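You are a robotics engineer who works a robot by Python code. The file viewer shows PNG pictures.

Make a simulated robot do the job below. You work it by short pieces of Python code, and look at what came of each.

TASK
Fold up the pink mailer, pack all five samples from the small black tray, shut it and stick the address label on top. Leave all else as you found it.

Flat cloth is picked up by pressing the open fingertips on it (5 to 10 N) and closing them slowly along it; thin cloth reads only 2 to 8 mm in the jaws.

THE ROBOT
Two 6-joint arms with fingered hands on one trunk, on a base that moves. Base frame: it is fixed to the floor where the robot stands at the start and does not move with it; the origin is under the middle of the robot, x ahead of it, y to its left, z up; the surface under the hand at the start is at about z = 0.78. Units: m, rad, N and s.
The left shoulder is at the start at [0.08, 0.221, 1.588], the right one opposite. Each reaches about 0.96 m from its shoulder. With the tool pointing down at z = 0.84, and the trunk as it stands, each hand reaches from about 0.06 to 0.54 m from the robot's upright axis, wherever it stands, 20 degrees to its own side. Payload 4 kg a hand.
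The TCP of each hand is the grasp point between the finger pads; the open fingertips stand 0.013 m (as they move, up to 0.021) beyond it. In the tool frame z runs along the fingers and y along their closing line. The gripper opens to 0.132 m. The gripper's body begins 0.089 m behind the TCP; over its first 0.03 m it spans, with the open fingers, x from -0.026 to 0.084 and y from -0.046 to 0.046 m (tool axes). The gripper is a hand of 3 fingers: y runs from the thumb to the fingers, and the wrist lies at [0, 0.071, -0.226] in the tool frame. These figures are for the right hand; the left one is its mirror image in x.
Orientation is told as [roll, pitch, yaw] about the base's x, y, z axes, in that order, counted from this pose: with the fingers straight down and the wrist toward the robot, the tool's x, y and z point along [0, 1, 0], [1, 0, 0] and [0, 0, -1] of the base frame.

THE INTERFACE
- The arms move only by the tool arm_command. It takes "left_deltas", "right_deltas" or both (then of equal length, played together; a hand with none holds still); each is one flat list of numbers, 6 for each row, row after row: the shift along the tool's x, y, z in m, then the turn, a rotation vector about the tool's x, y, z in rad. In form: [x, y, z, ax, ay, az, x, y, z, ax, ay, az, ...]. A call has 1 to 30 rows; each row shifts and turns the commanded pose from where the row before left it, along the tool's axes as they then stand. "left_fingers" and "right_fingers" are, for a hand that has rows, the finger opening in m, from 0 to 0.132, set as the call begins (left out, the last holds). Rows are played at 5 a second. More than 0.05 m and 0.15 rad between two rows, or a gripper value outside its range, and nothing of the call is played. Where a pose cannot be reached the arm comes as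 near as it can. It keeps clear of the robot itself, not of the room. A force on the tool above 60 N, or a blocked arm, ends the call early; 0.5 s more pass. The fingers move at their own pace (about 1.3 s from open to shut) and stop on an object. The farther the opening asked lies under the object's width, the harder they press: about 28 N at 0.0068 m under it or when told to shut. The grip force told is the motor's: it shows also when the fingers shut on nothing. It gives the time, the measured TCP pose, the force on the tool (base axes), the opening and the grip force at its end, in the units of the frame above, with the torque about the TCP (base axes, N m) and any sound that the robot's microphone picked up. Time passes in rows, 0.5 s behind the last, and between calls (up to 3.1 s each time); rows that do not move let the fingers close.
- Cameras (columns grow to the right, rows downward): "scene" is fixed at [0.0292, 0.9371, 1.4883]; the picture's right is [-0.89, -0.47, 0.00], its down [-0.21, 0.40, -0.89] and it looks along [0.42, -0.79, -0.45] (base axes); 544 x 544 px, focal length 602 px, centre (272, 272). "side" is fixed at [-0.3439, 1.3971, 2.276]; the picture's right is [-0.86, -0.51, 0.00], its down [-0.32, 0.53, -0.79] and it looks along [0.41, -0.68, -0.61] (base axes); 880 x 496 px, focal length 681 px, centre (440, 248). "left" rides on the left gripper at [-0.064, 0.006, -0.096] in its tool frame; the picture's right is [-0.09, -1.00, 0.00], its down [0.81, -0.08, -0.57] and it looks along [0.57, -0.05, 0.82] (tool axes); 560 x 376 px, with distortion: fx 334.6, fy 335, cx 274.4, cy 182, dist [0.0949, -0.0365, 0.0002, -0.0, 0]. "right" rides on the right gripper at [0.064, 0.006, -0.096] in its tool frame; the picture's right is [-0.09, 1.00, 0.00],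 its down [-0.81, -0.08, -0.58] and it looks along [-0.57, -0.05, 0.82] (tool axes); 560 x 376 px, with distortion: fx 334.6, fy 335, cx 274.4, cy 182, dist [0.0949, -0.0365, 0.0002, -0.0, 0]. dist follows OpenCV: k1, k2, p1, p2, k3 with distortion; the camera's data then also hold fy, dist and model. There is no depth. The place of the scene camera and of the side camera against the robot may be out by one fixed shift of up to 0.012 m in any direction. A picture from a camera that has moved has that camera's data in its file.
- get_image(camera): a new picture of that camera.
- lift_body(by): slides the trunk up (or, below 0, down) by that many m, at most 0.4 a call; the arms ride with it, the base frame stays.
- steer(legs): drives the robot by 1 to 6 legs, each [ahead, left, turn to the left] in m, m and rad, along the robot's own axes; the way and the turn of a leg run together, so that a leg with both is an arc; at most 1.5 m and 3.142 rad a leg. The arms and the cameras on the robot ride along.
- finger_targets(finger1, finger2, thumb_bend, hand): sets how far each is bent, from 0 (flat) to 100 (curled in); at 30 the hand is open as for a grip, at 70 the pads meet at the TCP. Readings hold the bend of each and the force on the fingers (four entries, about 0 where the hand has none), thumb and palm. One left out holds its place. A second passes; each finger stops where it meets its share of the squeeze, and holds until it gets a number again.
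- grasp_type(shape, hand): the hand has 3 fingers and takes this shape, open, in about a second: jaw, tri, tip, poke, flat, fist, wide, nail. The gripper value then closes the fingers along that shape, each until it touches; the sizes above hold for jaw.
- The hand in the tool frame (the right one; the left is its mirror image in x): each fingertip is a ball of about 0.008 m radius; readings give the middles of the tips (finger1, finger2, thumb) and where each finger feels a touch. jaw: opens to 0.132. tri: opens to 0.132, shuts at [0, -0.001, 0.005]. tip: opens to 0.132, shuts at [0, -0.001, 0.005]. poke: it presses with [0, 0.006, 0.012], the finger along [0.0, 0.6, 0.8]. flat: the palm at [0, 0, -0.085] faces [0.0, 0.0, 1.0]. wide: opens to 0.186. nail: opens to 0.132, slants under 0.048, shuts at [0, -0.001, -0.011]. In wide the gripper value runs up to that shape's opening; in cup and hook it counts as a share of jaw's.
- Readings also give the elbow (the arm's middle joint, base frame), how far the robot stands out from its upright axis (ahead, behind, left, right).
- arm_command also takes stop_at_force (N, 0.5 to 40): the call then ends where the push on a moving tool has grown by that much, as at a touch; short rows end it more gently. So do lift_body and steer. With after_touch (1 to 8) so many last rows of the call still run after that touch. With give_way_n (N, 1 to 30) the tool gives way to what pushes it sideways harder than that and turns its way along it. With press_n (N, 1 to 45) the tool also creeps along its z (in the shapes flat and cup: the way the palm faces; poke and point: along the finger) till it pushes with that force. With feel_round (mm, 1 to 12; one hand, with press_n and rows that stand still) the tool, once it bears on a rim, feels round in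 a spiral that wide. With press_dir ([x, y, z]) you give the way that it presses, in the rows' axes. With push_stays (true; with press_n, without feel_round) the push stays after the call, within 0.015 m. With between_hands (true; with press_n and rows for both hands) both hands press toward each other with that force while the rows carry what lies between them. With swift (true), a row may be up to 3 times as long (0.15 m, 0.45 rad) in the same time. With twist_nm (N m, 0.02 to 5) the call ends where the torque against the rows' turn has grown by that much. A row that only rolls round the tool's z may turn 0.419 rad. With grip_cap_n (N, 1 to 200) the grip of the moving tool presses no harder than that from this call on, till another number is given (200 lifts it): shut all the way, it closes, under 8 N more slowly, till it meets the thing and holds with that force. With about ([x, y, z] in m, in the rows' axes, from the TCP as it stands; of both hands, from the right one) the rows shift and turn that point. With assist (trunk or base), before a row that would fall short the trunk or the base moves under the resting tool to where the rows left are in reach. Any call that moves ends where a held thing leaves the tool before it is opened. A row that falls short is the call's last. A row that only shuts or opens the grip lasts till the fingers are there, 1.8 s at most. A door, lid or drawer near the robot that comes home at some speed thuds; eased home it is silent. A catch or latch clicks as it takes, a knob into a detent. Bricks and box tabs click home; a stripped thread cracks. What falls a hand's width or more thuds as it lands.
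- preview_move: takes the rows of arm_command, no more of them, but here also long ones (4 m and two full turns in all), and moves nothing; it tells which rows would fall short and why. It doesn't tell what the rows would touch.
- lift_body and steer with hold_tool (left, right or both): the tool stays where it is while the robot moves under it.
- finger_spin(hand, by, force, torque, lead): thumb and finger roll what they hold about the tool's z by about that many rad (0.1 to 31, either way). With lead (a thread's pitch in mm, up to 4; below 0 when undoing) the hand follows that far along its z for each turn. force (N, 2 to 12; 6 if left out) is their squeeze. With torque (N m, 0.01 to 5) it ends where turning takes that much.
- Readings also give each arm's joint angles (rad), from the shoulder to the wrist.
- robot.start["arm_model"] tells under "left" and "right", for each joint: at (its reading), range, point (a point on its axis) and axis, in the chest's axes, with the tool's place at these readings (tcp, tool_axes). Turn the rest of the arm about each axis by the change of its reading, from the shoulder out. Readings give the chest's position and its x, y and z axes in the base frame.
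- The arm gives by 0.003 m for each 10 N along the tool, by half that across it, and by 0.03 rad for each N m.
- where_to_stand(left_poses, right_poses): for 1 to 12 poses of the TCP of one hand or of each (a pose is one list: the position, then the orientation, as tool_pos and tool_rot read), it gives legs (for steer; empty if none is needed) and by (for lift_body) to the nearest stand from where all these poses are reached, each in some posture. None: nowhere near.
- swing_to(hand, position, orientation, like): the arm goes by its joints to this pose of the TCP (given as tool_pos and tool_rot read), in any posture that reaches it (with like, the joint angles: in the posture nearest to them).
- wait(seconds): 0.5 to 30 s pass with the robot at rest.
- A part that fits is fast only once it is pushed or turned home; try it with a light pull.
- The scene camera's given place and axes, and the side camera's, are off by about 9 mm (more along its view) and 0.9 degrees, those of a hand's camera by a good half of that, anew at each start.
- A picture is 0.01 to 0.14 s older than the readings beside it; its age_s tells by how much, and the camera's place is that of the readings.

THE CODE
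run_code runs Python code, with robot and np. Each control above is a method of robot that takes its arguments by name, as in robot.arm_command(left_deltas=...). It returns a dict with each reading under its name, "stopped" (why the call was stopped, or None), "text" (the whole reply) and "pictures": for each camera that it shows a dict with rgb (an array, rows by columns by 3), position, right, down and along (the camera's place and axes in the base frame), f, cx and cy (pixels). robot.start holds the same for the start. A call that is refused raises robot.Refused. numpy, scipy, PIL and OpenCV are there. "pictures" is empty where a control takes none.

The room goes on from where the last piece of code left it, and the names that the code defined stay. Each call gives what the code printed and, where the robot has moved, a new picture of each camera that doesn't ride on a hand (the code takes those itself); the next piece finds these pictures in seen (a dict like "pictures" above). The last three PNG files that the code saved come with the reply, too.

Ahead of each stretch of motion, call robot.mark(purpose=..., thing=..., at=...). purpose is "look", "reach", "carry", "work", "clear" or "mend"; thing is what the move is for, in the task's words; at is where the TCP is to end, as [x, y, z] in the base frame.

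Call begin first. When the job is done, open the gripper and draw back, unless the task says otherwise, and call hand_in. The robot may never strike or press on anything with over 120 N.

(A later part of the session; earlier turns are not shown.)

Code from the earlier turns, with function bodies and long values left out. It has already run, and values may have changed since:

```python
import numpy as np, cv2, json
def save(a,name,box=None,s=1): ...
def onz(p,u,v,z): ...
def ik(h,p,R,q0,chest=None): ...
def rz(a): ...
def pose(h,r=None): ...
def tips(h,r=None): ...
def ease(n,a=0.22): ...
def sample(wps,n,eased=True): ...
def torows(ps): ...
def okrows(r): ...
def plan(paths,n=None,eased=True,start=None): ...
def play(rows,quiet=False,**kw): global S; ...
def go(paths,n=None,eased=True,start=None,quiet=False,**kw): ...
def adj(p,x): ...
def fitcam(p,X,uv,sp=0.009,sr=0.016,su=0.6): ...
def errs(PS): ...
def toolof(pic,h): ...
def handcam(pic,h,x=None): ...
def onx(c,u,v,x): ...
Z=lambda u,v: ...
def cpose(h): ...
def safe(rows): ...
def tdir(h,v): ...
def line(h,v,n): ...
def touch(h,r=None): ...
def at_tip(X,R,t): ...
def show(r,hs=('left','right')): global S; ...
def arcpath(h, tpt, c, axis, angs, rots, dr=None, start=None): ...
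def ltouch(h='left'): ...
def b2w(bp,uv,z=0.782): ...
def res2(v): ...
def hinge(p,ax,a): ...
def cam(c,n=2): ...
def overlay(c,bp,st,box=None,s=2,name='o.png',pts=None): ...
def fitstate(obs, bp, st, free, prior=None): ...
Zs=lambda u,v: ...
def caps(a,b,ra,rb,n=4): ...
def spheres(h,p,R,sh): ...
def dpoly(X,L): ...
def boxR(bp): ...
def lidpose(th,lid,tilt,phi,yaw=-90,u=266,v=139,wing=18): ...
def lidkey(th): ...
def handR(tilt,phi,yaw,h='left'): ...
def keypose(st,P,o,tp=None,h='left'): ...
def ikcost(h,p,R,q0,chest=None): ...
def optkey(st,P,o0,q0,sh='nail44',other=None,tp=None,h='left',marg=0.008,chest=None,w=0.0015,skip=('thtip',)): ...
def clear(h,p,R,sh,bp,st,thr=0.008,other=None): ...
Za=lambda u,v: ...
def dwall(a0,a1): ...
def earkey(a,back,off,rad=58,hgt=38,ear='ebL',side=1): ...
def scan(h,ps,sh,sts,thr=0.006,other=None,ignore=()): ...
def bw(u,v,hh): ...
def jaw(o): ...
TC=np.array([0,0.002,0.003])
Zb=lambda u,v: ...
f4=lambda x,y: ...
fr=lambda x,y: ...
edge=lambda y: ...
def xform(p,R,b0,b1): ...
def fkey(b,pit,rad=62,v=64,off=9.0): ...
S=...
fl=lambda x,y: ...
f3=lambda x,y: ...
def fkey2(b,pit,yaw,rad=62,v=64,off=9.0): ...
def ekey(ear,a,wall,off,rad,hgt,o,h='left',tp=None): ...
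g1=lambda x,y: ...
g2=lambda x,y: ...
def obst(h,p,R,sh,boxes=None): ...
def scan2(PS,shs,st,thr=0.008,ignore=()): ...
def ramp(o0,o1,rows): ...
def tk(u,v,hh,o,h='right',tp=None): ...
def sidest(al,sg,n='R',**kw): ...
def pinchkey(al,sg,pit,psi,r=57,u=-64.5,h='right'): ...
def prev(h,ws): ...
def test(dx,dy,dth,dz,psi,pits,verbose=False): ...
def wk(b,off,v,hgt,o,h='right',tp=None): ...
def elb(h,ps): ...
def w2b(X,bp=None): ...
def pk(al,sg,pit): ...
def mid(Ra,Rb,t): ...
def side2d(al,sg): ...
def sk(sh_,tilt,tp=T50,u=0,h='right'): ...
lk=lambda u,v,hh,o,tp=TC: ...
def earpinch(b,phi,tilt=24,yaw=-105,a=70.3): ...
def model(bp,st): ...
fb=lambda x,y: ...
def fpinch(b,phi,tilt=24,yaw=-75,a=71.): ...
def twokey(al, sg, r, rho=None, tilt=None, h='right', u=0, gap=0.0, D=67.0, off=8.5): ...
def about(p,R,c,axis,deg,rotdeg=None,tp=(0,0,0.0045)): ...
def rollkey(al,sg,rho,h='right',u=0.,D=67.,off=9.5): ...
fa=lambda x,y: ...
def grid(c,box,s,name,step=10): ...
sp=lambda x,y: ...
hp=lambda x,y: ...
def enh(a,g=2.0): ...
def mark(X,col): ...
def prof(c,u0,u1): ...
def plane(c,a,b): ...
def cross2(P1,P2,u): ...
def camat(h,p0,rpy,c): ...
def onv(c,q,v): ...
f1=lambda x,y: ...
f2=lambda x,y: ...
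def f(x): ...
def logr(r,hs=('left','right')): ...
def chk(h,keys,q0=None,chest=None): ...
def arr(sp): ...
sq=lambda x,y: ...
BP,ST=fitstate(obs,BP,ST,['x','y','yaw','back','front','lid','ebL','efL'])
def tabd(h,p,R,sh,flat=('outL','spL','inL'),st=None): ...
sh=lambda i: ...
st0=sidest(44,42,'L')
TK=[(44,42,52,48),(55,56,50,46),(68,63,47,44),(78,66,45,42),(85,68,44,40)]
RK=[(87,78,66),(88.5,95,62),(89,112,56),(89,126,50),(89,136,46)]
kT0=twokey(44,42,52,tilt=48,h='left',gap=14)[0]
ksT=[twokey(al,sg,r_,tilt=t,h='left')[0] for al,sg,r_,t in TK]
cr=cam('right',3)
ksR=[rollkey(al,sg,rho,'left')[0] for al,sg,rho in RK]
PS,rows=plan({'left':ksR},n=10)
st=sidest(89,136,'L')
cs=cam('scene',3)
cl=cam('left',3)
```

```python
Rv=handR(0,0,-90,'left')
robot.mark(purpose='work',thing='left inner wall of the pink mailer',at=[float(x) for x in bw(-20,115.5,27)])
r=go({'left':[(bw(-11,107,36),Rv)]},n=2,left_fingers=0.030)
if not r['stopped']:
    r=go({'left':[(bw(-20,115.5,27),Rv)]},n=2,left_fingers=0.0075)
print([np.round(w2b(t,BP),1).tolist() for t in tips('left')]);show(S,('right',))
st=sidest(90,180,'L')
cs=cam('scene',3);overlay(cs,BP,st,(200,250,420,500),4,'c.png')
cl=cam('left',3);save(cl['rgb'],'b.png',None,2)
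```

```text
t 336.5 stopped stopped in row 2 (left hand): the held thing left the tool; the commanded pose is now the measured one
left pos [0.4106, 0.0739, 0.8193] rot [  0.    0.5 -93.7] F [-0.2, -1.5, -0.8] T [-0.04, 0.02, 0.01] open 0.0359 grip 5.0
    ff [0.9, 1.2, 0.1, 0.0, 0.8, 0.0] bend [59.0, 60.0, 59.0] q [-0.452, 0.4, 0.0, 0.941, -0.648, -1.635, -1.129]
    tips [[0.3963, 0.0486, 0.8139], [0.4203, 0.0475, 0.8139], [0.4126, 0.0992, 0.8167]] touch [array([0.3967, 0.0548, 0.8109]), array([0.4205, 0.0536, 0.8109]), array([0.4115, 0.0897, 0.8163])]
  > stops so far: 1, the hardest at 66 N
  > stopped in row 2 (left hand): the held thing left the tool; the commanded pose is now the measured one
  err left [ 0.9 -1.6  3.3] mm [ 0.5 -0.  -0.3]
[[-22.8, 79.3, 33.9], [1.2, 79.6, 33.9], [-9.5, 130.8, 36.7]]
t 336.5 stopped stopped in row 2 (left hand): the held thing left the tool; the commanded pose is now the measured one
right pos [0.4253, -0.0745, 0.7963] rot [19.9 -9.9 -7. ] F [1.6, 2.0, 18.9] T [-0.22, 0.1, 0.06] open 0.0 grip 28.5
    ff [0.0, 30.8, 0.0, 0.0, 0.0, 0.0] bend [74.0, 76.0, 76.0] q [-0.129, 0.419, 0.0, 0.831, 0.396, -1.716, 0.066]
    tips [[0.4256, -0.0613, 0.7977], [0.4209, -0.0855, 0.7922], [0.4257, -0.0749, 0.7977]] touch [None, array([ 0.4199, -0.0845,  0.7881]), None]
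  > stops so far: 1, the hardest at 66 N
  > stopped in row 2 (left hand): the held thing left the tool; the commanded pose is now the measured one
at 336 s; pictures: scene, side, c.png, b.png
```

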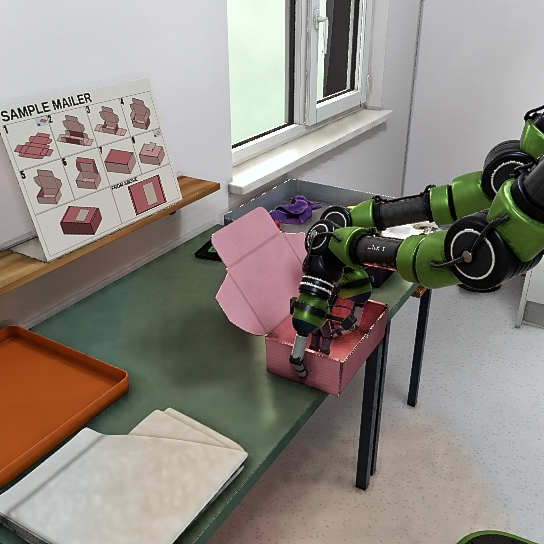

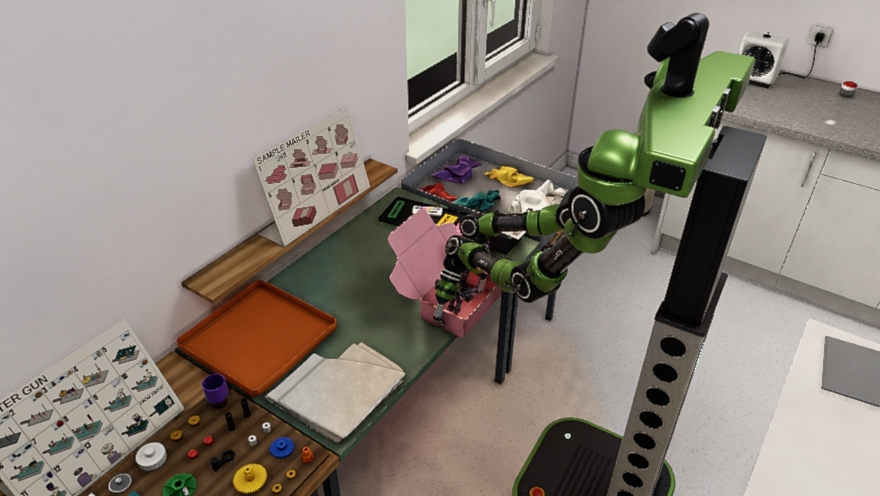

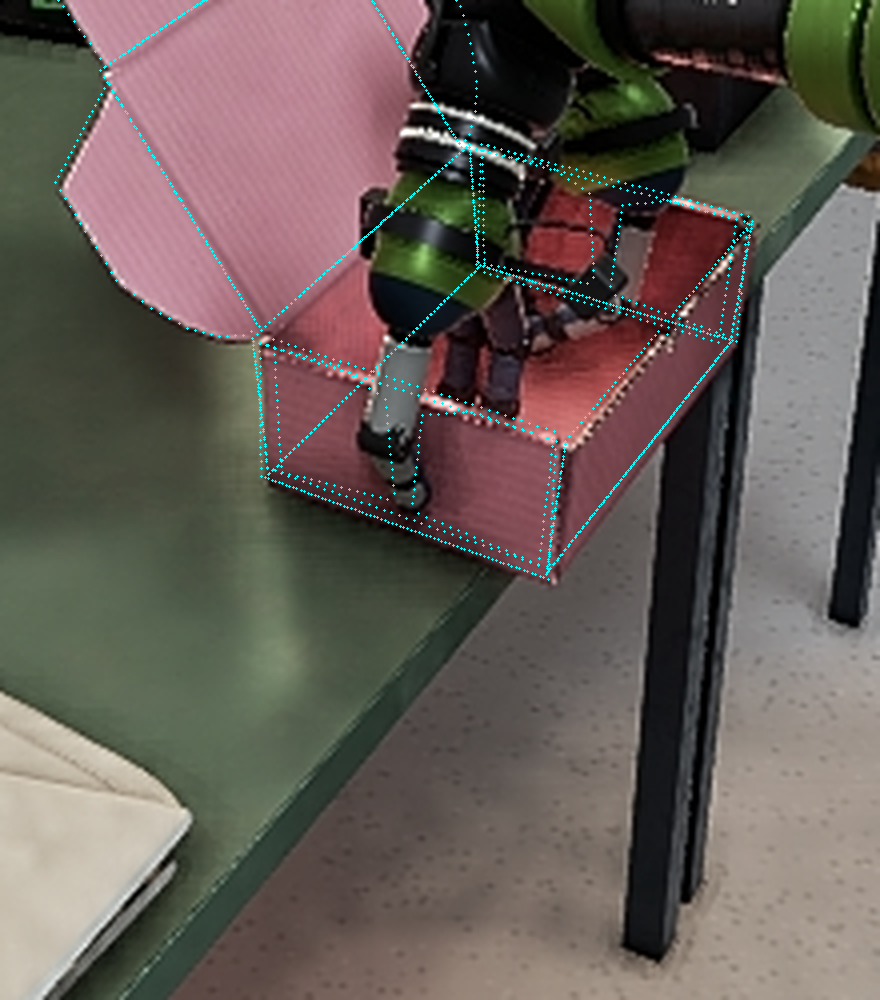

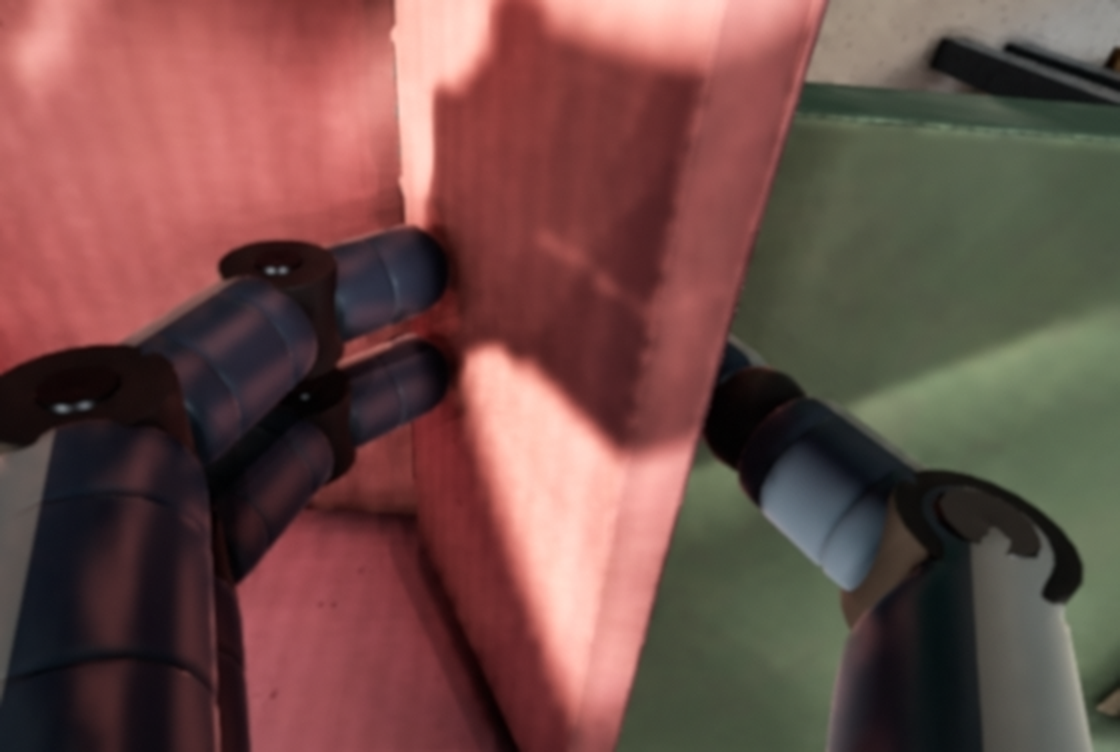

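```python
r=go({'left':[(bw(-20,115,27),Rv)]},n=3,left_fingers=0.005)
print([np.round(w2b(t,BP),1).tolist() for t in tips('left')]);show(S,('right',))
cs=cam('scene',3);overlay(cs,BP,st,(200,250,420,500),4,'c.png')
cl=cam('left',3);save(cl['rgb'],'b.png',None,2)
```

```text
t 337.8 stopped None
left pos [0.4052, 0.0789, 0.8119] rot [  0.5  -0.3 -93.3] F [6.1, -5.5, 10.3] T [-0.18, -0.02, 0.02] open 0.027 grip 16.0
    ff [7.7, 7.6, 0.1, 0.0, 7.7, 0.0] bend [63.0, 63.0, 63.0] q [-0.44, 0.372, 0.0, 0.965, -0.639, -1.614, -1.124]
    tips [[0.3917, 0.0597, 0.808], [0.4164, 0.0582, 0.8084], [0.4063, 0.0959, 0.8102]] touch [array([0.3917, 0.0652, 0.8062]), array([0.4153, 0.0624, 0.8064]), array([0.4053, 0.089 , 0.81  ])]
  > stops so far: 1, the hardest at 66 N
  err left [ 4.  -5.2  4.9] mm [-0.3 -0.5  0.1]
[[-28.1, 90.1, 28.0], [-3.3, 90.1, 28.4], [-15.6, 127.1, 30.2]]
t 337.8 stopped None
right pos [0.4252, -0.0745, 0.7962] rot [ 20. -10.  -7.] F [1.3, 3.9, 20.3] T [-0.2, 0.07, -0.03] open 0.0 grip 27.2
    ff [0.0, 31.5, 0.0, 0.0, 0.0, 0.1] bend [74.0, 76.0, 76.0] q [-0.131, 0.421, 0.0, 0.829, 0.396, -1.716, 0.065]
    tips [[0.4255, -0.0613, 0.7976], [0.4208, -0.0855, 0.7921], [0.4256, -0.0749, 0.7976]] touch [None, array([ 0.4206, -0.085 ,  0.7873]), None]
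  > stops so far: 1, the hardest at 66 N
at 338 s; pictures: scene, side, c.png, b.png
```

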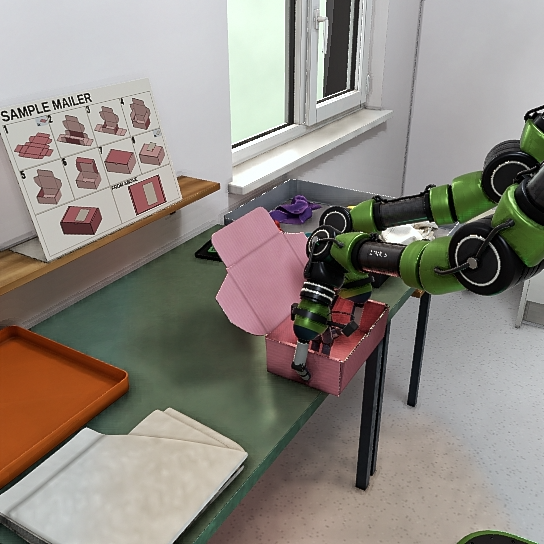

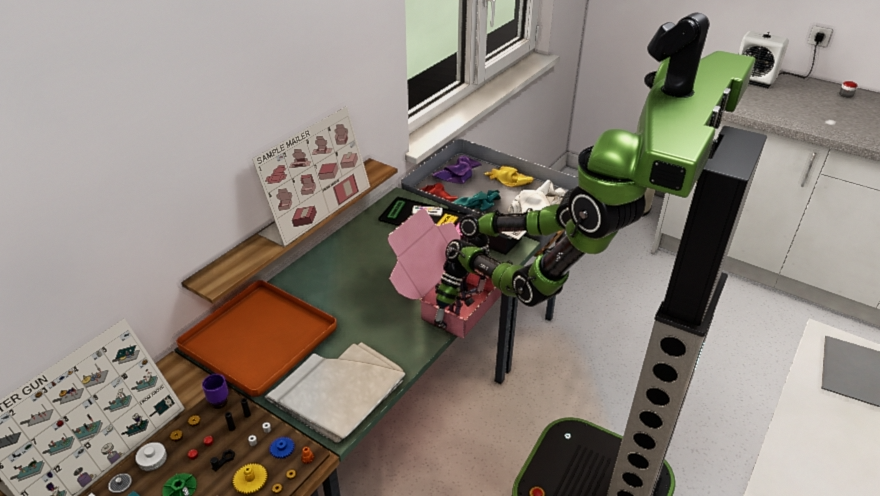

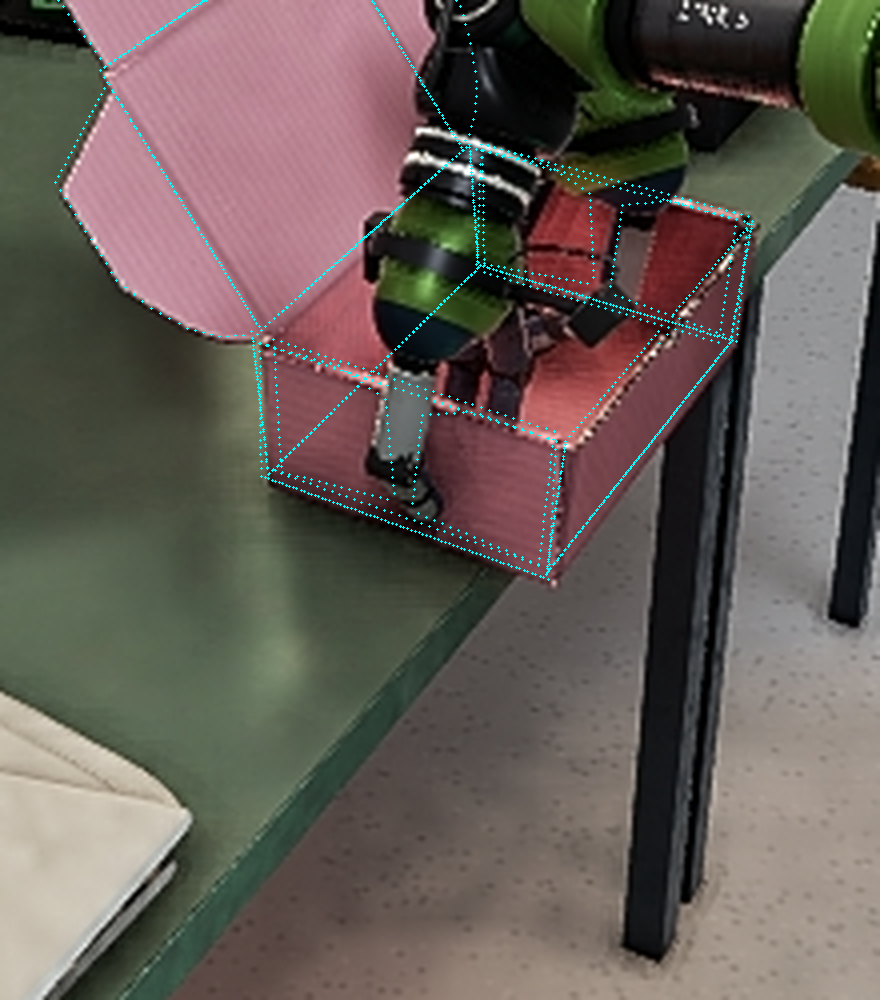

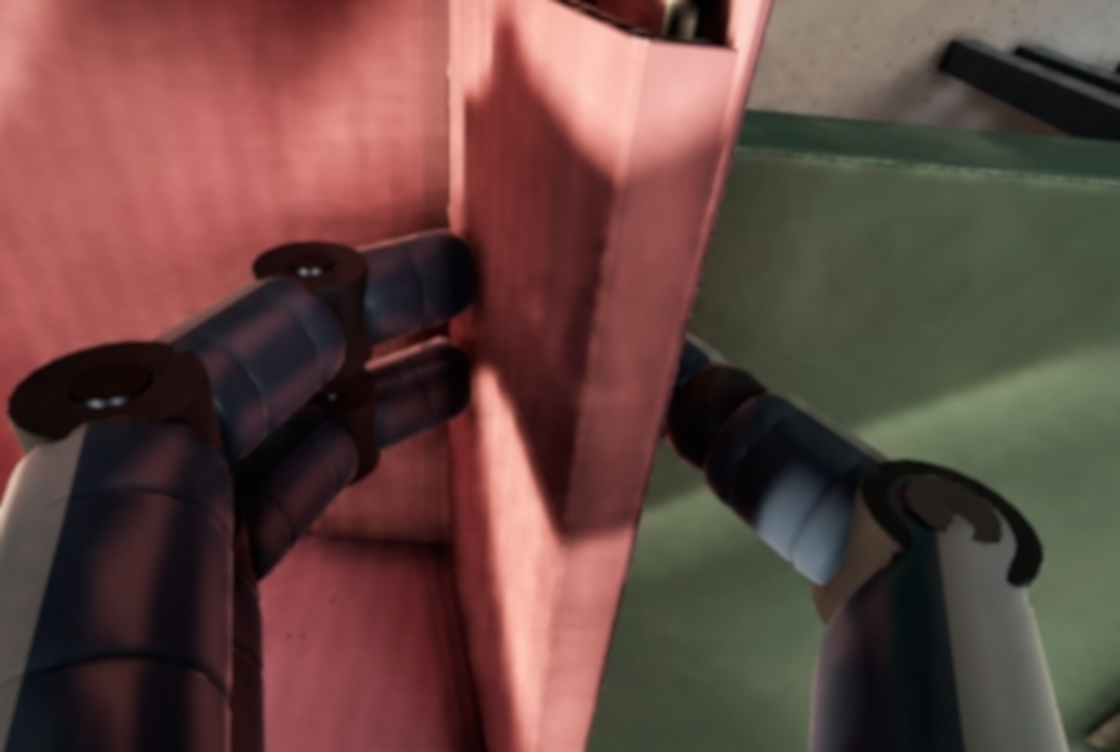

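```python
pL,RL=pose('left')
d=RL.T@(boxR(BP)@np.array([0.002,-0.001,0.008]))/2
r=play({'left':np.array([list(d)+[0,0,0]]*2+[[0]*6]*2,float)},left_fingers=0.002)
print([np.round(w2b(t,BP),1).tolist() for t in tips('left')]);show(S,('right',))
cs=cam('scene',3);overlay(cs,BP,st,(200,250,420,500),4,'c.png')
cl=cam('left',3);save(cl['rgb'],'b.png',None,2)
```

```text
t 339.3 stopped None
left pos [0.4031, 0.0838, 0.8125] rot [ -0.2   0.1 -93.3] F [-1.0, 2.3, 0.0] T [-0.07, 0.01, 0.0] open 0.0162 grip 27.4
    ff [7.6, 7.3, 0.0, 0.0, 17.2, 0.1] bend [70.0, 70.0, 66.0] q [-0.438, 0.367, 0.0, 0.976, -0.642, -1.63, -1.138]
    tips [[0.391, 0.0748, 0.8097], [0.4147, 0.0726, 0.8089], [0.4037, 0.0941, 0.8116]] touch [array([0.3903, 0.0796, 0.8096]), array([0.4136, 0.0796, 0.8094]), array([0.4032, 0.0888, 0.8119])]
  > stops so far: 1, the hardest at 66 N
[[-29.7, 105.1, 29.7], [-5.9, 104.4, 28.9], [-18.1, 125.1, 31.6]]
t 339.3 stopped None
right pos [0.425, -0.0745, 0.7961] rot [ 19.8 -10.   -7. ] F [0.0, 1.1, 18.6] T [-0.26, 0.14, 0.02] open 0.0 grip 28.2
    ff [0.1, 31.1, 0.0, 0.1, 0.0, 0.0] bend [74.0, 76.0, 76.0] q [-0.129, 0.419, 0.0, 0.833, 0.394, -1.717, 0.066]
    tips [[0.4253, -0.0613, 0.7974], [0.4206, -0.0855, 0.792], [0.4254, -0.0749, 0.7975]] touch [None, array([ 0.4202, -0.0836,  0.7874]), None]
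  > stops so far: 1, the hardest at 66 N
at 339 s; pictures: scene, side, c.png, b.png
```

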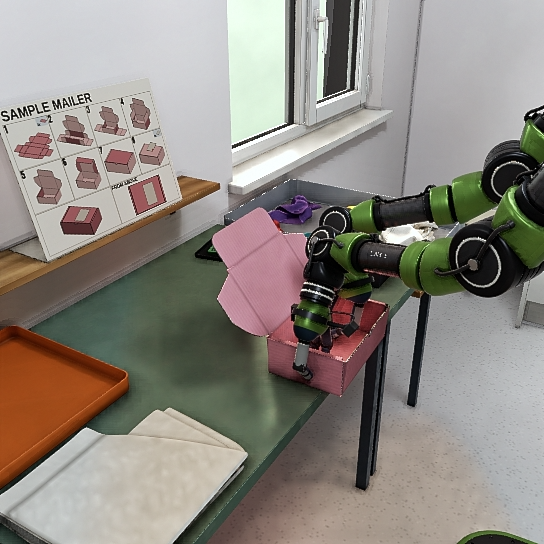

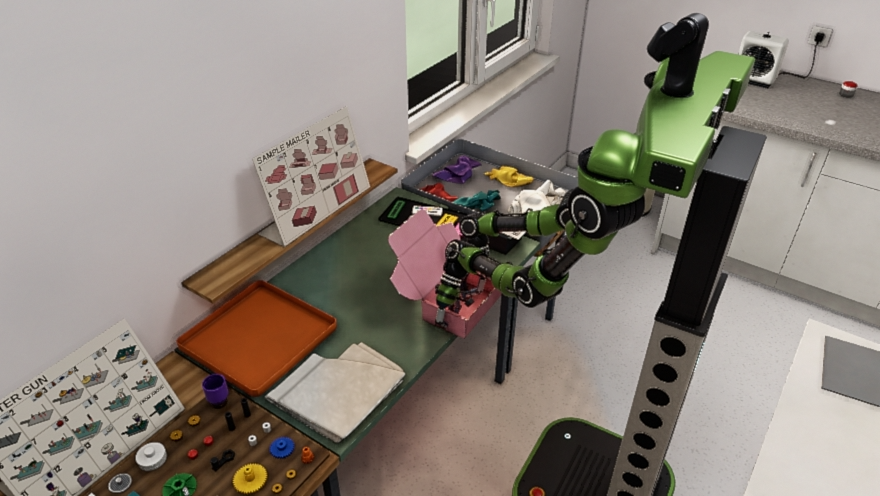

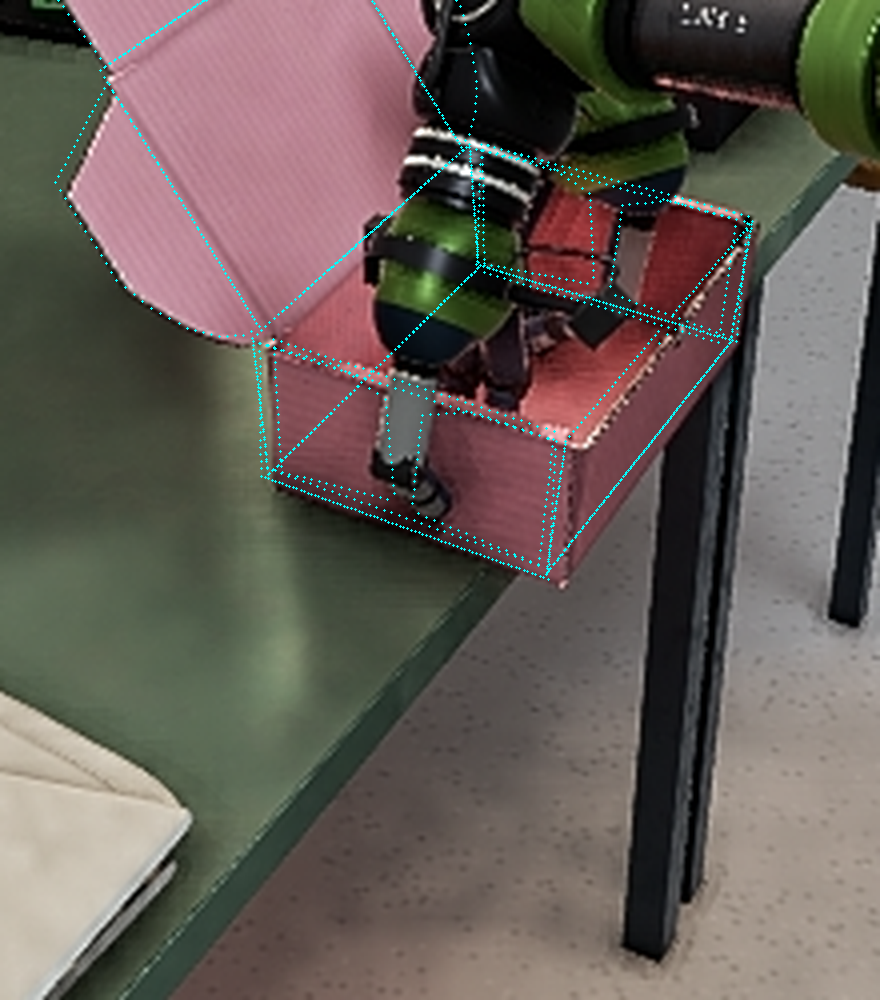

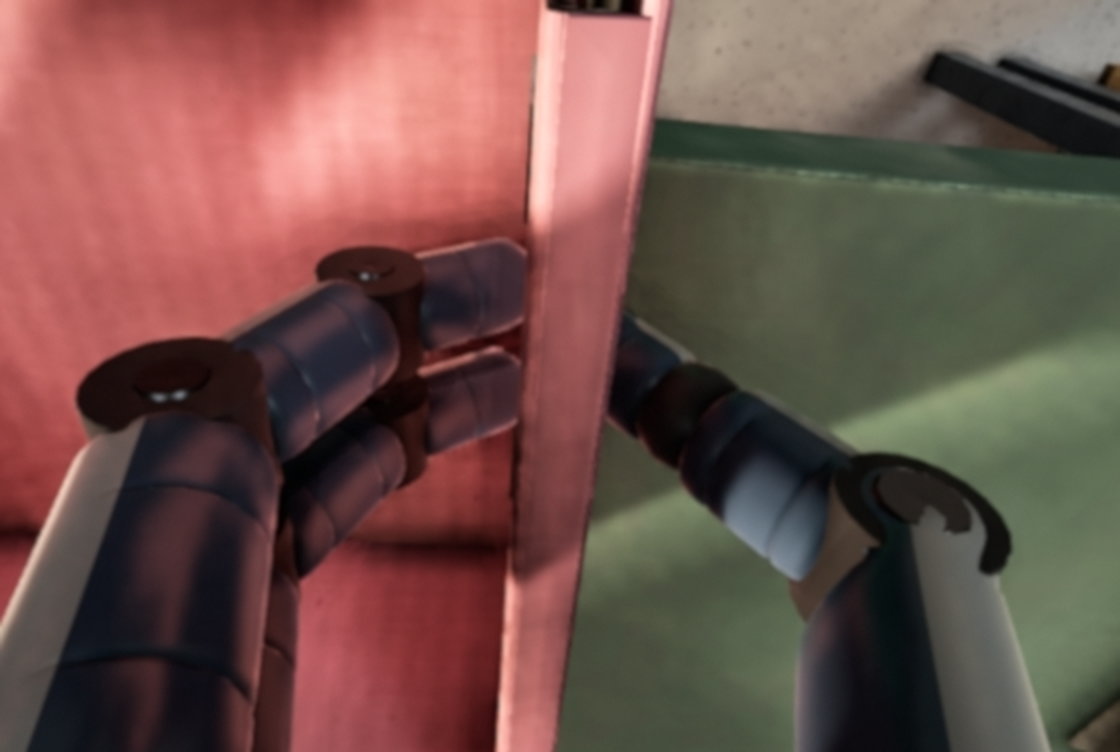

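```python
sr=lambda x,y:(200+x/4-0.5,250+y/4-0.5)
ST.update(outL=90,spL=90,inL=90,ebL=90,efL=90)
obs=[(cs,('wingL',275,177.4),sr(67,197)),(cs,('front',-155.7,116),sr(583,450)),(cs,('outL',-79.5,119),sr(563,585)),(cs,('outL',79.5,119),sr(279,485)),(cs,('front',-155.7,-116),sr(758,226)),(cs,('lid',306.5,108),sr(112,78)),
(cl,('spL',-75.5,198,-1.5),hp(650,18)),(cl,('floor',77,110),hp(510,547))]
BP,ST=fitstate(obs,BP,ST,['x','y','yaw','back','front','lid'])
print([np.round(w2b(t,BP),1).tolist() for t in touch('left',S)])
print([np.round(w2b(onz(cl,*hp(*q),0.863),BP),1).tolist() for q in [(540,50),(500,740),(668,30),(558,740)]])
oth=spheres('left',*pose('left'),'jaw0');q0=S['right_joint angles'];res=[]
for tilt in (45,52,60,68):
 for yaw in (-80,-90,-97,-104,-112):
  for phi in (-10,0,10):
   for u in (42,52):
    k=tk(u,112,88,(tilt,phi,yaw),'right',TC);k2=tk(u,112,72,(tilt,phi,yaw),'right',TC)
    q,e=ik('right',*k2,[-0.2,0.5,0,0.7,0.48,-1.08,-1.41])
    if e>0.0005 or q[3]<0.5: continue
    c=[x for x in clear('right',*k,'jaw0',BP,ST,thr=0.015,other=oth) if not (x[1] in('outL','spL','inL','ebL') and (x[0].startswith('th') or x[0].endswith('tip')))]
    m=min([x[2] for x in c]+[25]);res.append((m,float(round(q[3],2)),tilt,phi,yaw,u,[x for x in c if x[2]==m]))
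res.sort(key=lambda r:-r[0])
for r in res[:10]: print(r)
```

```text
bp [ 0.4138 -0.0316] -1.56 {'back': np.float64(86.9), 'lid': np.float64(-34.0), 'wingL': np.float64(3.2), 'ebL': 90, 'flap': np.float64(-5.2), 'ebR': 90.0, 'front': np.float64(82.8), 'efL': 90, 'efR': 90.0, 'outR': 90, 'spR': 90, 'inR': 90, 'tip': 0.0, 'outL': 90, 'spL': 90, 'inL': 90} res [0.7, -0.8, 0.8, -0.9, -0.6, -0.9, -2.8, -0.3, -0.2, -0.9, -0.6, 0.5, 0.2, -0.0, -0.4, -1.1]
[[-26.6, 110.6, 29.6], [-3.3, 111.2, 29.4], [-13.9, 120.1, 31.9]]
[[-73.2, 111.2, 83.0], [23.8, 110.9, 83.0], [-75.0, 120.2, 83.0], [23.3, 119.7, 83.0]]
(10.4, 0.73, 68, 0, -80, 52, [('f2tip', 'back', 10.4)])
(10.0, 0.66, 68, 10, -90, 52, [('f1', 'other', 10.0)])
(9.7, 0.57, 60, -10, -80, 52, [('f2tip', 'back', 9.7)])
(9.4, 0.58, 68, -10, -80, 42, [('f1', 'other', 9.4)])
(7.2, 0.52, 68, 0, -90, 42, [('f1', 'other', 7.2)])
(6.8, 0.6, 60, 0, -90, 52, [('wrist', 'other', 6.8)])
(5.0, 0.54, 68, 10, -97, 42, [('f1', 'other', 5.0)])
(4.4, 0.58, 60, 10, -104, 42, [('f1', 'other', 4.4)])
(4.3, 0.67, 60, -10, -80, 42, [('wrist', 'other', 4.3)])
(3.5, 0.87, 68, 10, -80, 52, [('wrist', 'other', 3.5)])
at 339 s; pictures: none, as the robot has not moved
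```

```python
pR,RR=pose('right');o=(68,0,-82)
kA=tk(51,110.5,99,o,'right',TC)
w1=(bw(10,-38,65),mid(RR,kA[1],0.12));w2=(bw(22,-5,112),mid(RR,kA[1],0.55));w3=(bw(46,50,122),mid(RR,kA[1],0.97));w4=tk(51,92,110,o,'right',TC)
PS,rows=plan({'right':[w1,w2,w3,w4,kA]},n=16);print(len(rows['right']))
scan2(PS,{'left':'jaw0','right':'jaw0'},ST,thr=0.010)
if safe(rows):
    robot.mark(purpose='reach',thing='top of the left wall of the pink mailer',at=[float(x) for x in kA[0]])
    ok=True
else: ok=False
print(ok)
```

```text
17
  near: {('r', 'f1tip', 'table'): (9.8, 0), ('r', 'f2tip', 'table'): (1.7, 0), ('r', 'thtip', 'table'): (8.4, 0), ('r', 'cam', 'other'): (14.6, 5), ('r', 'f1', 'other'): (10.5, 17), ('r', 'wrist', 'other'): (14.9, 17)}
True
at 339 s; pictures: scene, side
```

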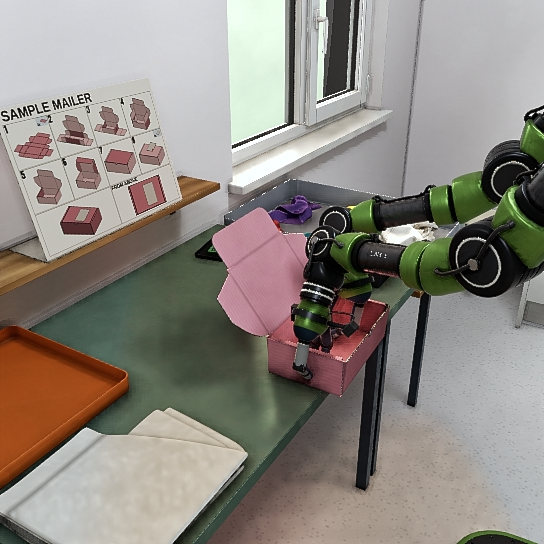

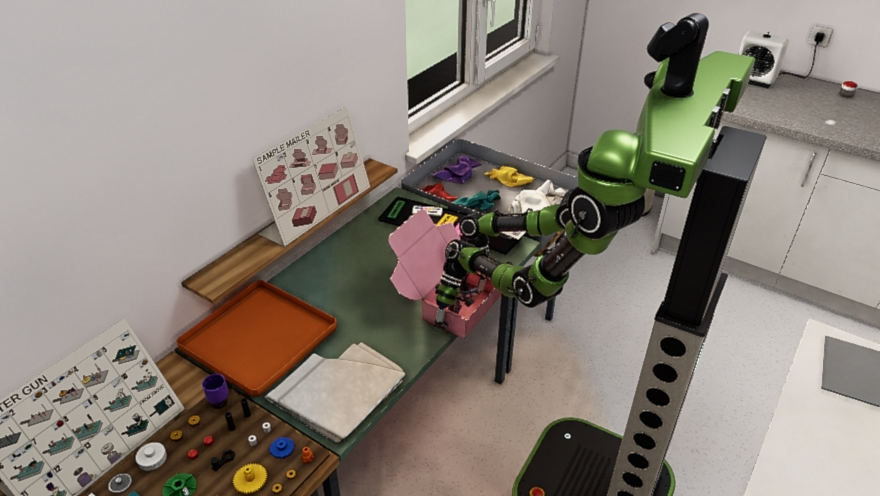

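```python
PS,rows=plan({'right':[w1,w2,w3,w4,kA]},n=16,start={'right':(pR-[0.002,0.002,0.006],RR)})
r=play(rows)
r=play({'left':np.zeros((2,6))},grip_cap_n=5)
print([np.round(w2b(t,BP),1).tolist() for t in tips('right')])
cr=cam('right',6);cl=cam('left',3);save(enh(cr['rgb'],1.4),'a.png',None,2);save(cl['rgb'],'b.png',None,2)
print([np.round(w2b(t,BP),1).tolist() for t in touch('left',S)])
```

```text
t 343.4 stopped None
right pos [0.4643, 0.0735, 0.8768] rot [  1.3 -68.3  79.4] F [0.0, 0.2, -0.2] T [0.04, 0.0, -0.03] open 0.0 grip 27.6
    ff [0.0, 0.0, 0.0, 0.0, 0.1, 0.0] bend [74.0, 75.0, 76.0] q [-0.229, 0.387, 0.0, 0.911, 0.501, -1.148, -1.346]
    tips [[0.4519, 0.078, 0.8748], [0.4758, 0.0703, 0.8726], [0.4643, 0.0748, 0.8781]] touch None
  > stops so far: 1, the hardest at 66 N
t 345.2 stopped None
left pos [0.4041, 0.0822, 0.8128] rot [ -0.2   0.1 -93.3] F [-0.2, 0.5, 0.2] T [-0.03, 0.02, -0.02] open 0.0118 grip 5.3
    ff [1.2, 1.5, 0.0, 0.0, 2.7, 0.0] bend [68.0, 68.0, 67.0] q [-0.44, 0.363, 0.0, 0.988, -0.644, -1.635, -1.14]
    tips [[0.3917, 0.0704, 0.8086], [0.4152, 0.0704, 0.8085], [0.4046, 0.0936, 0.8094]] touch [array([0.3921, 0.0773, 0.8086]), array([0.4142, 0.077 , 0.8085]), array([0.405 , 0.0869, 0.8101])]
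  > stops so far: 1, the hardest at 66 N
[[35.2, 110.6, 94.9], [59.3, 103.5, 92.7], [47.7, 107.8, 98.2]]
[[-24.7, 108.3, 28.6], [-2.6, 108.6, 28.5], [-12.1, 118.3, 30.1]]
at 345 s; pictures: scene, side, a.png, b.png
```

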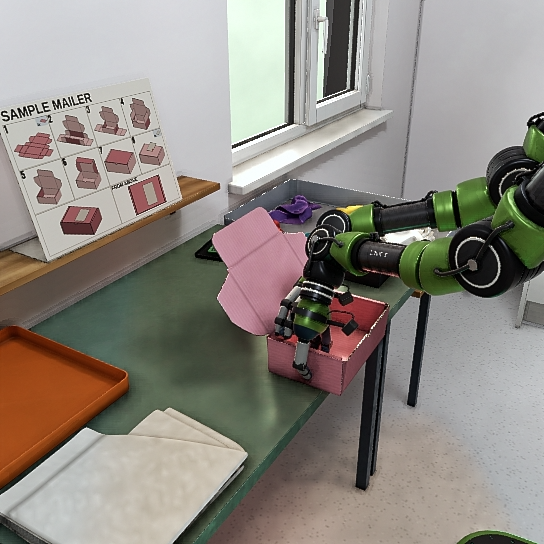

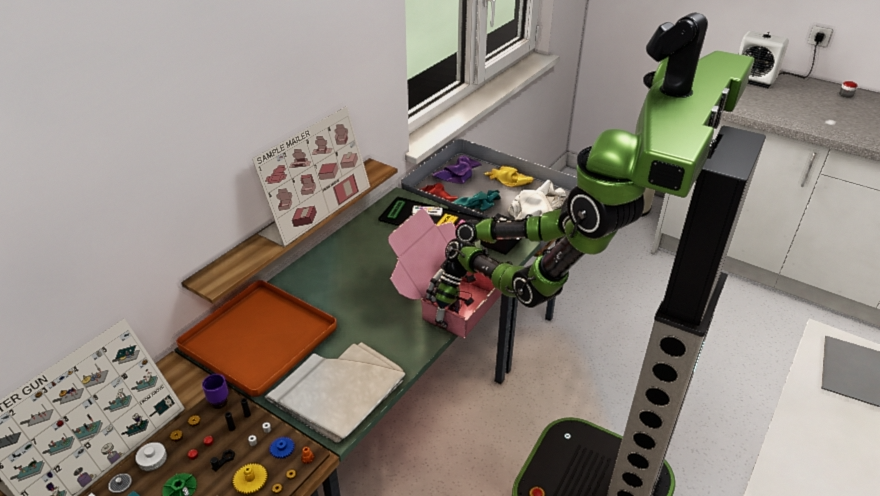

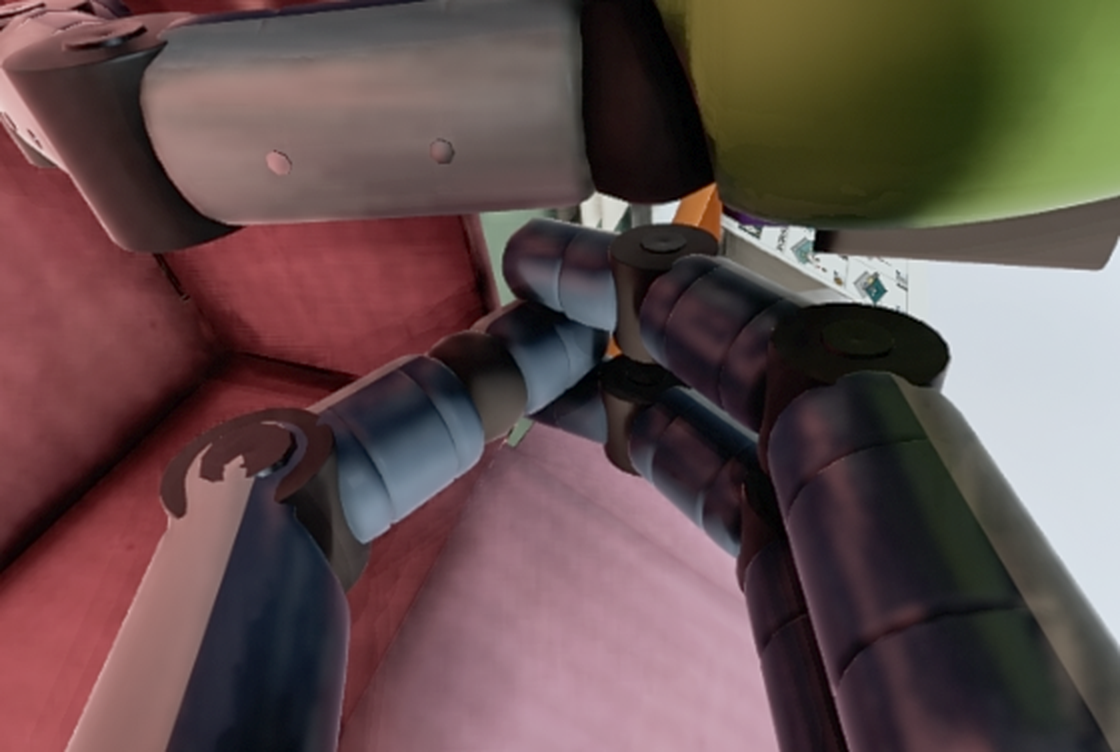

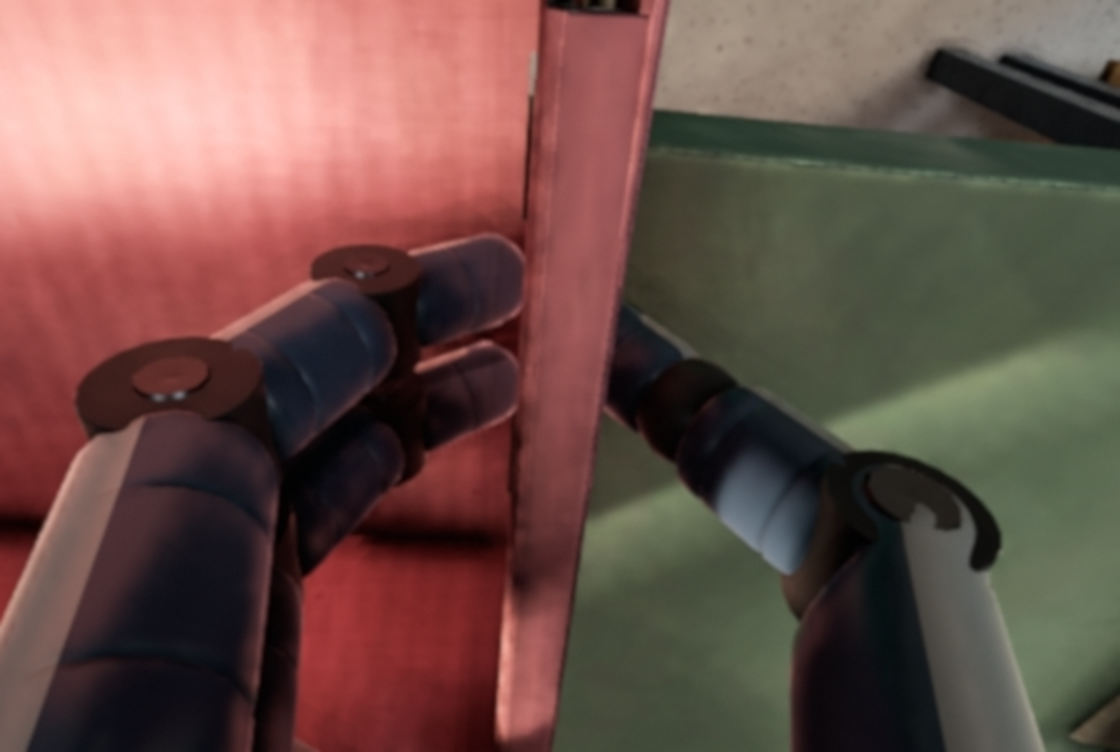

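```python
pR,RR=pose('right')
d=bw(0,4,0)-bw(0,0,0)
robot.mark(purpose='work',thing='left wall tabs of the pink mailer',at=[float(x) for x in pR+d+[0,0,-0.010]])
PS,rows=plan({'right':[(pR+d+[0,0,-0.002],RR)]},n=1)
dn=boxR(BP)@np.array([0,-0.10,-1.]);dn/=np.linalg.norm(dn)
r=play({'right':np.vstack([rows['right'],np.zeros((8,6))])},press_n=34,press_dir=[float(x) for x in RR.T@dn]);show(S,('left',))
print([np.round(w2b(t,BP),1).tolist() for t in tips('right')])
cr=cam('right',8);cl=cam('left',3);save(enh(cr['rgb'],1.4),'a.png',None,2);save(cl['rgb'],'b.png',None,2);save(enh(cr['rgb']),'c.png',(50,90,190,210),7)
```

```text
t 347.7 stopped None
right pos [0.4668, 0.0771, 0.857] rot [  0.7 -69.   80.2] F [-3.4, -0.7, 15.3] T [0.29, -0.02, 0.1] open 0.0 grip 8.8
    ff [12.6, 6.0, 0.0, 0.0, 0.0, 0.0] bend [68.0, 67.0, 72.0] q [-0.227, 0.447, 0.0, 0.738, 0.546, -1.049, -1.422]
    tips [[0.4578, 0.0891, 0.864], [0.4808, 0.0864, 0.8642], [0.4665, 0.0776, 0.8554]] touch [array([0.4601, 0.0948, 0.8604]), array([0.4803, 0.0939, 0.8601]), None]
  > heard: click, click
  > stops so far: 1, the hardest at 66 N
t 347.7 stopped None
left pos [0.4024, 0.0829, 0.8133] rot [ -0.1   0.1 -93.3] F [1.1, 2.0, 0.2] T [-0.03, -0.01, 0.01] open 0.0104 grip 5.3
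    ff [1.3, 0.7, 0.1, 0.0, 4.4, 0.0] bend [68.0, 69.0, 66.0] q [-0.436, 0.365, 0.0, 0.981, -0.644, -1.632, -1.141]
    tips [[0.3894, 0.0714, 0.8081], [0.4139, 0.072, 0.8083], [0.4026, 0.0957, 0.8104]] touch [array([0.3901, 0.0781, 0.8081]), array([0.4121, 0.078 , 0.8072]), array([0.4028, 0.0898, 0.8113])]
  > heard: click, click
  > stops so far: 1, the hardest at 66 N
[[40.7, 121.9, 84.0], [63.7, 119.9, 84.2], [49.6, 110.7, 75.4]]
at 348 s; pictures: scene, side, a.png, b.png, c.png
```

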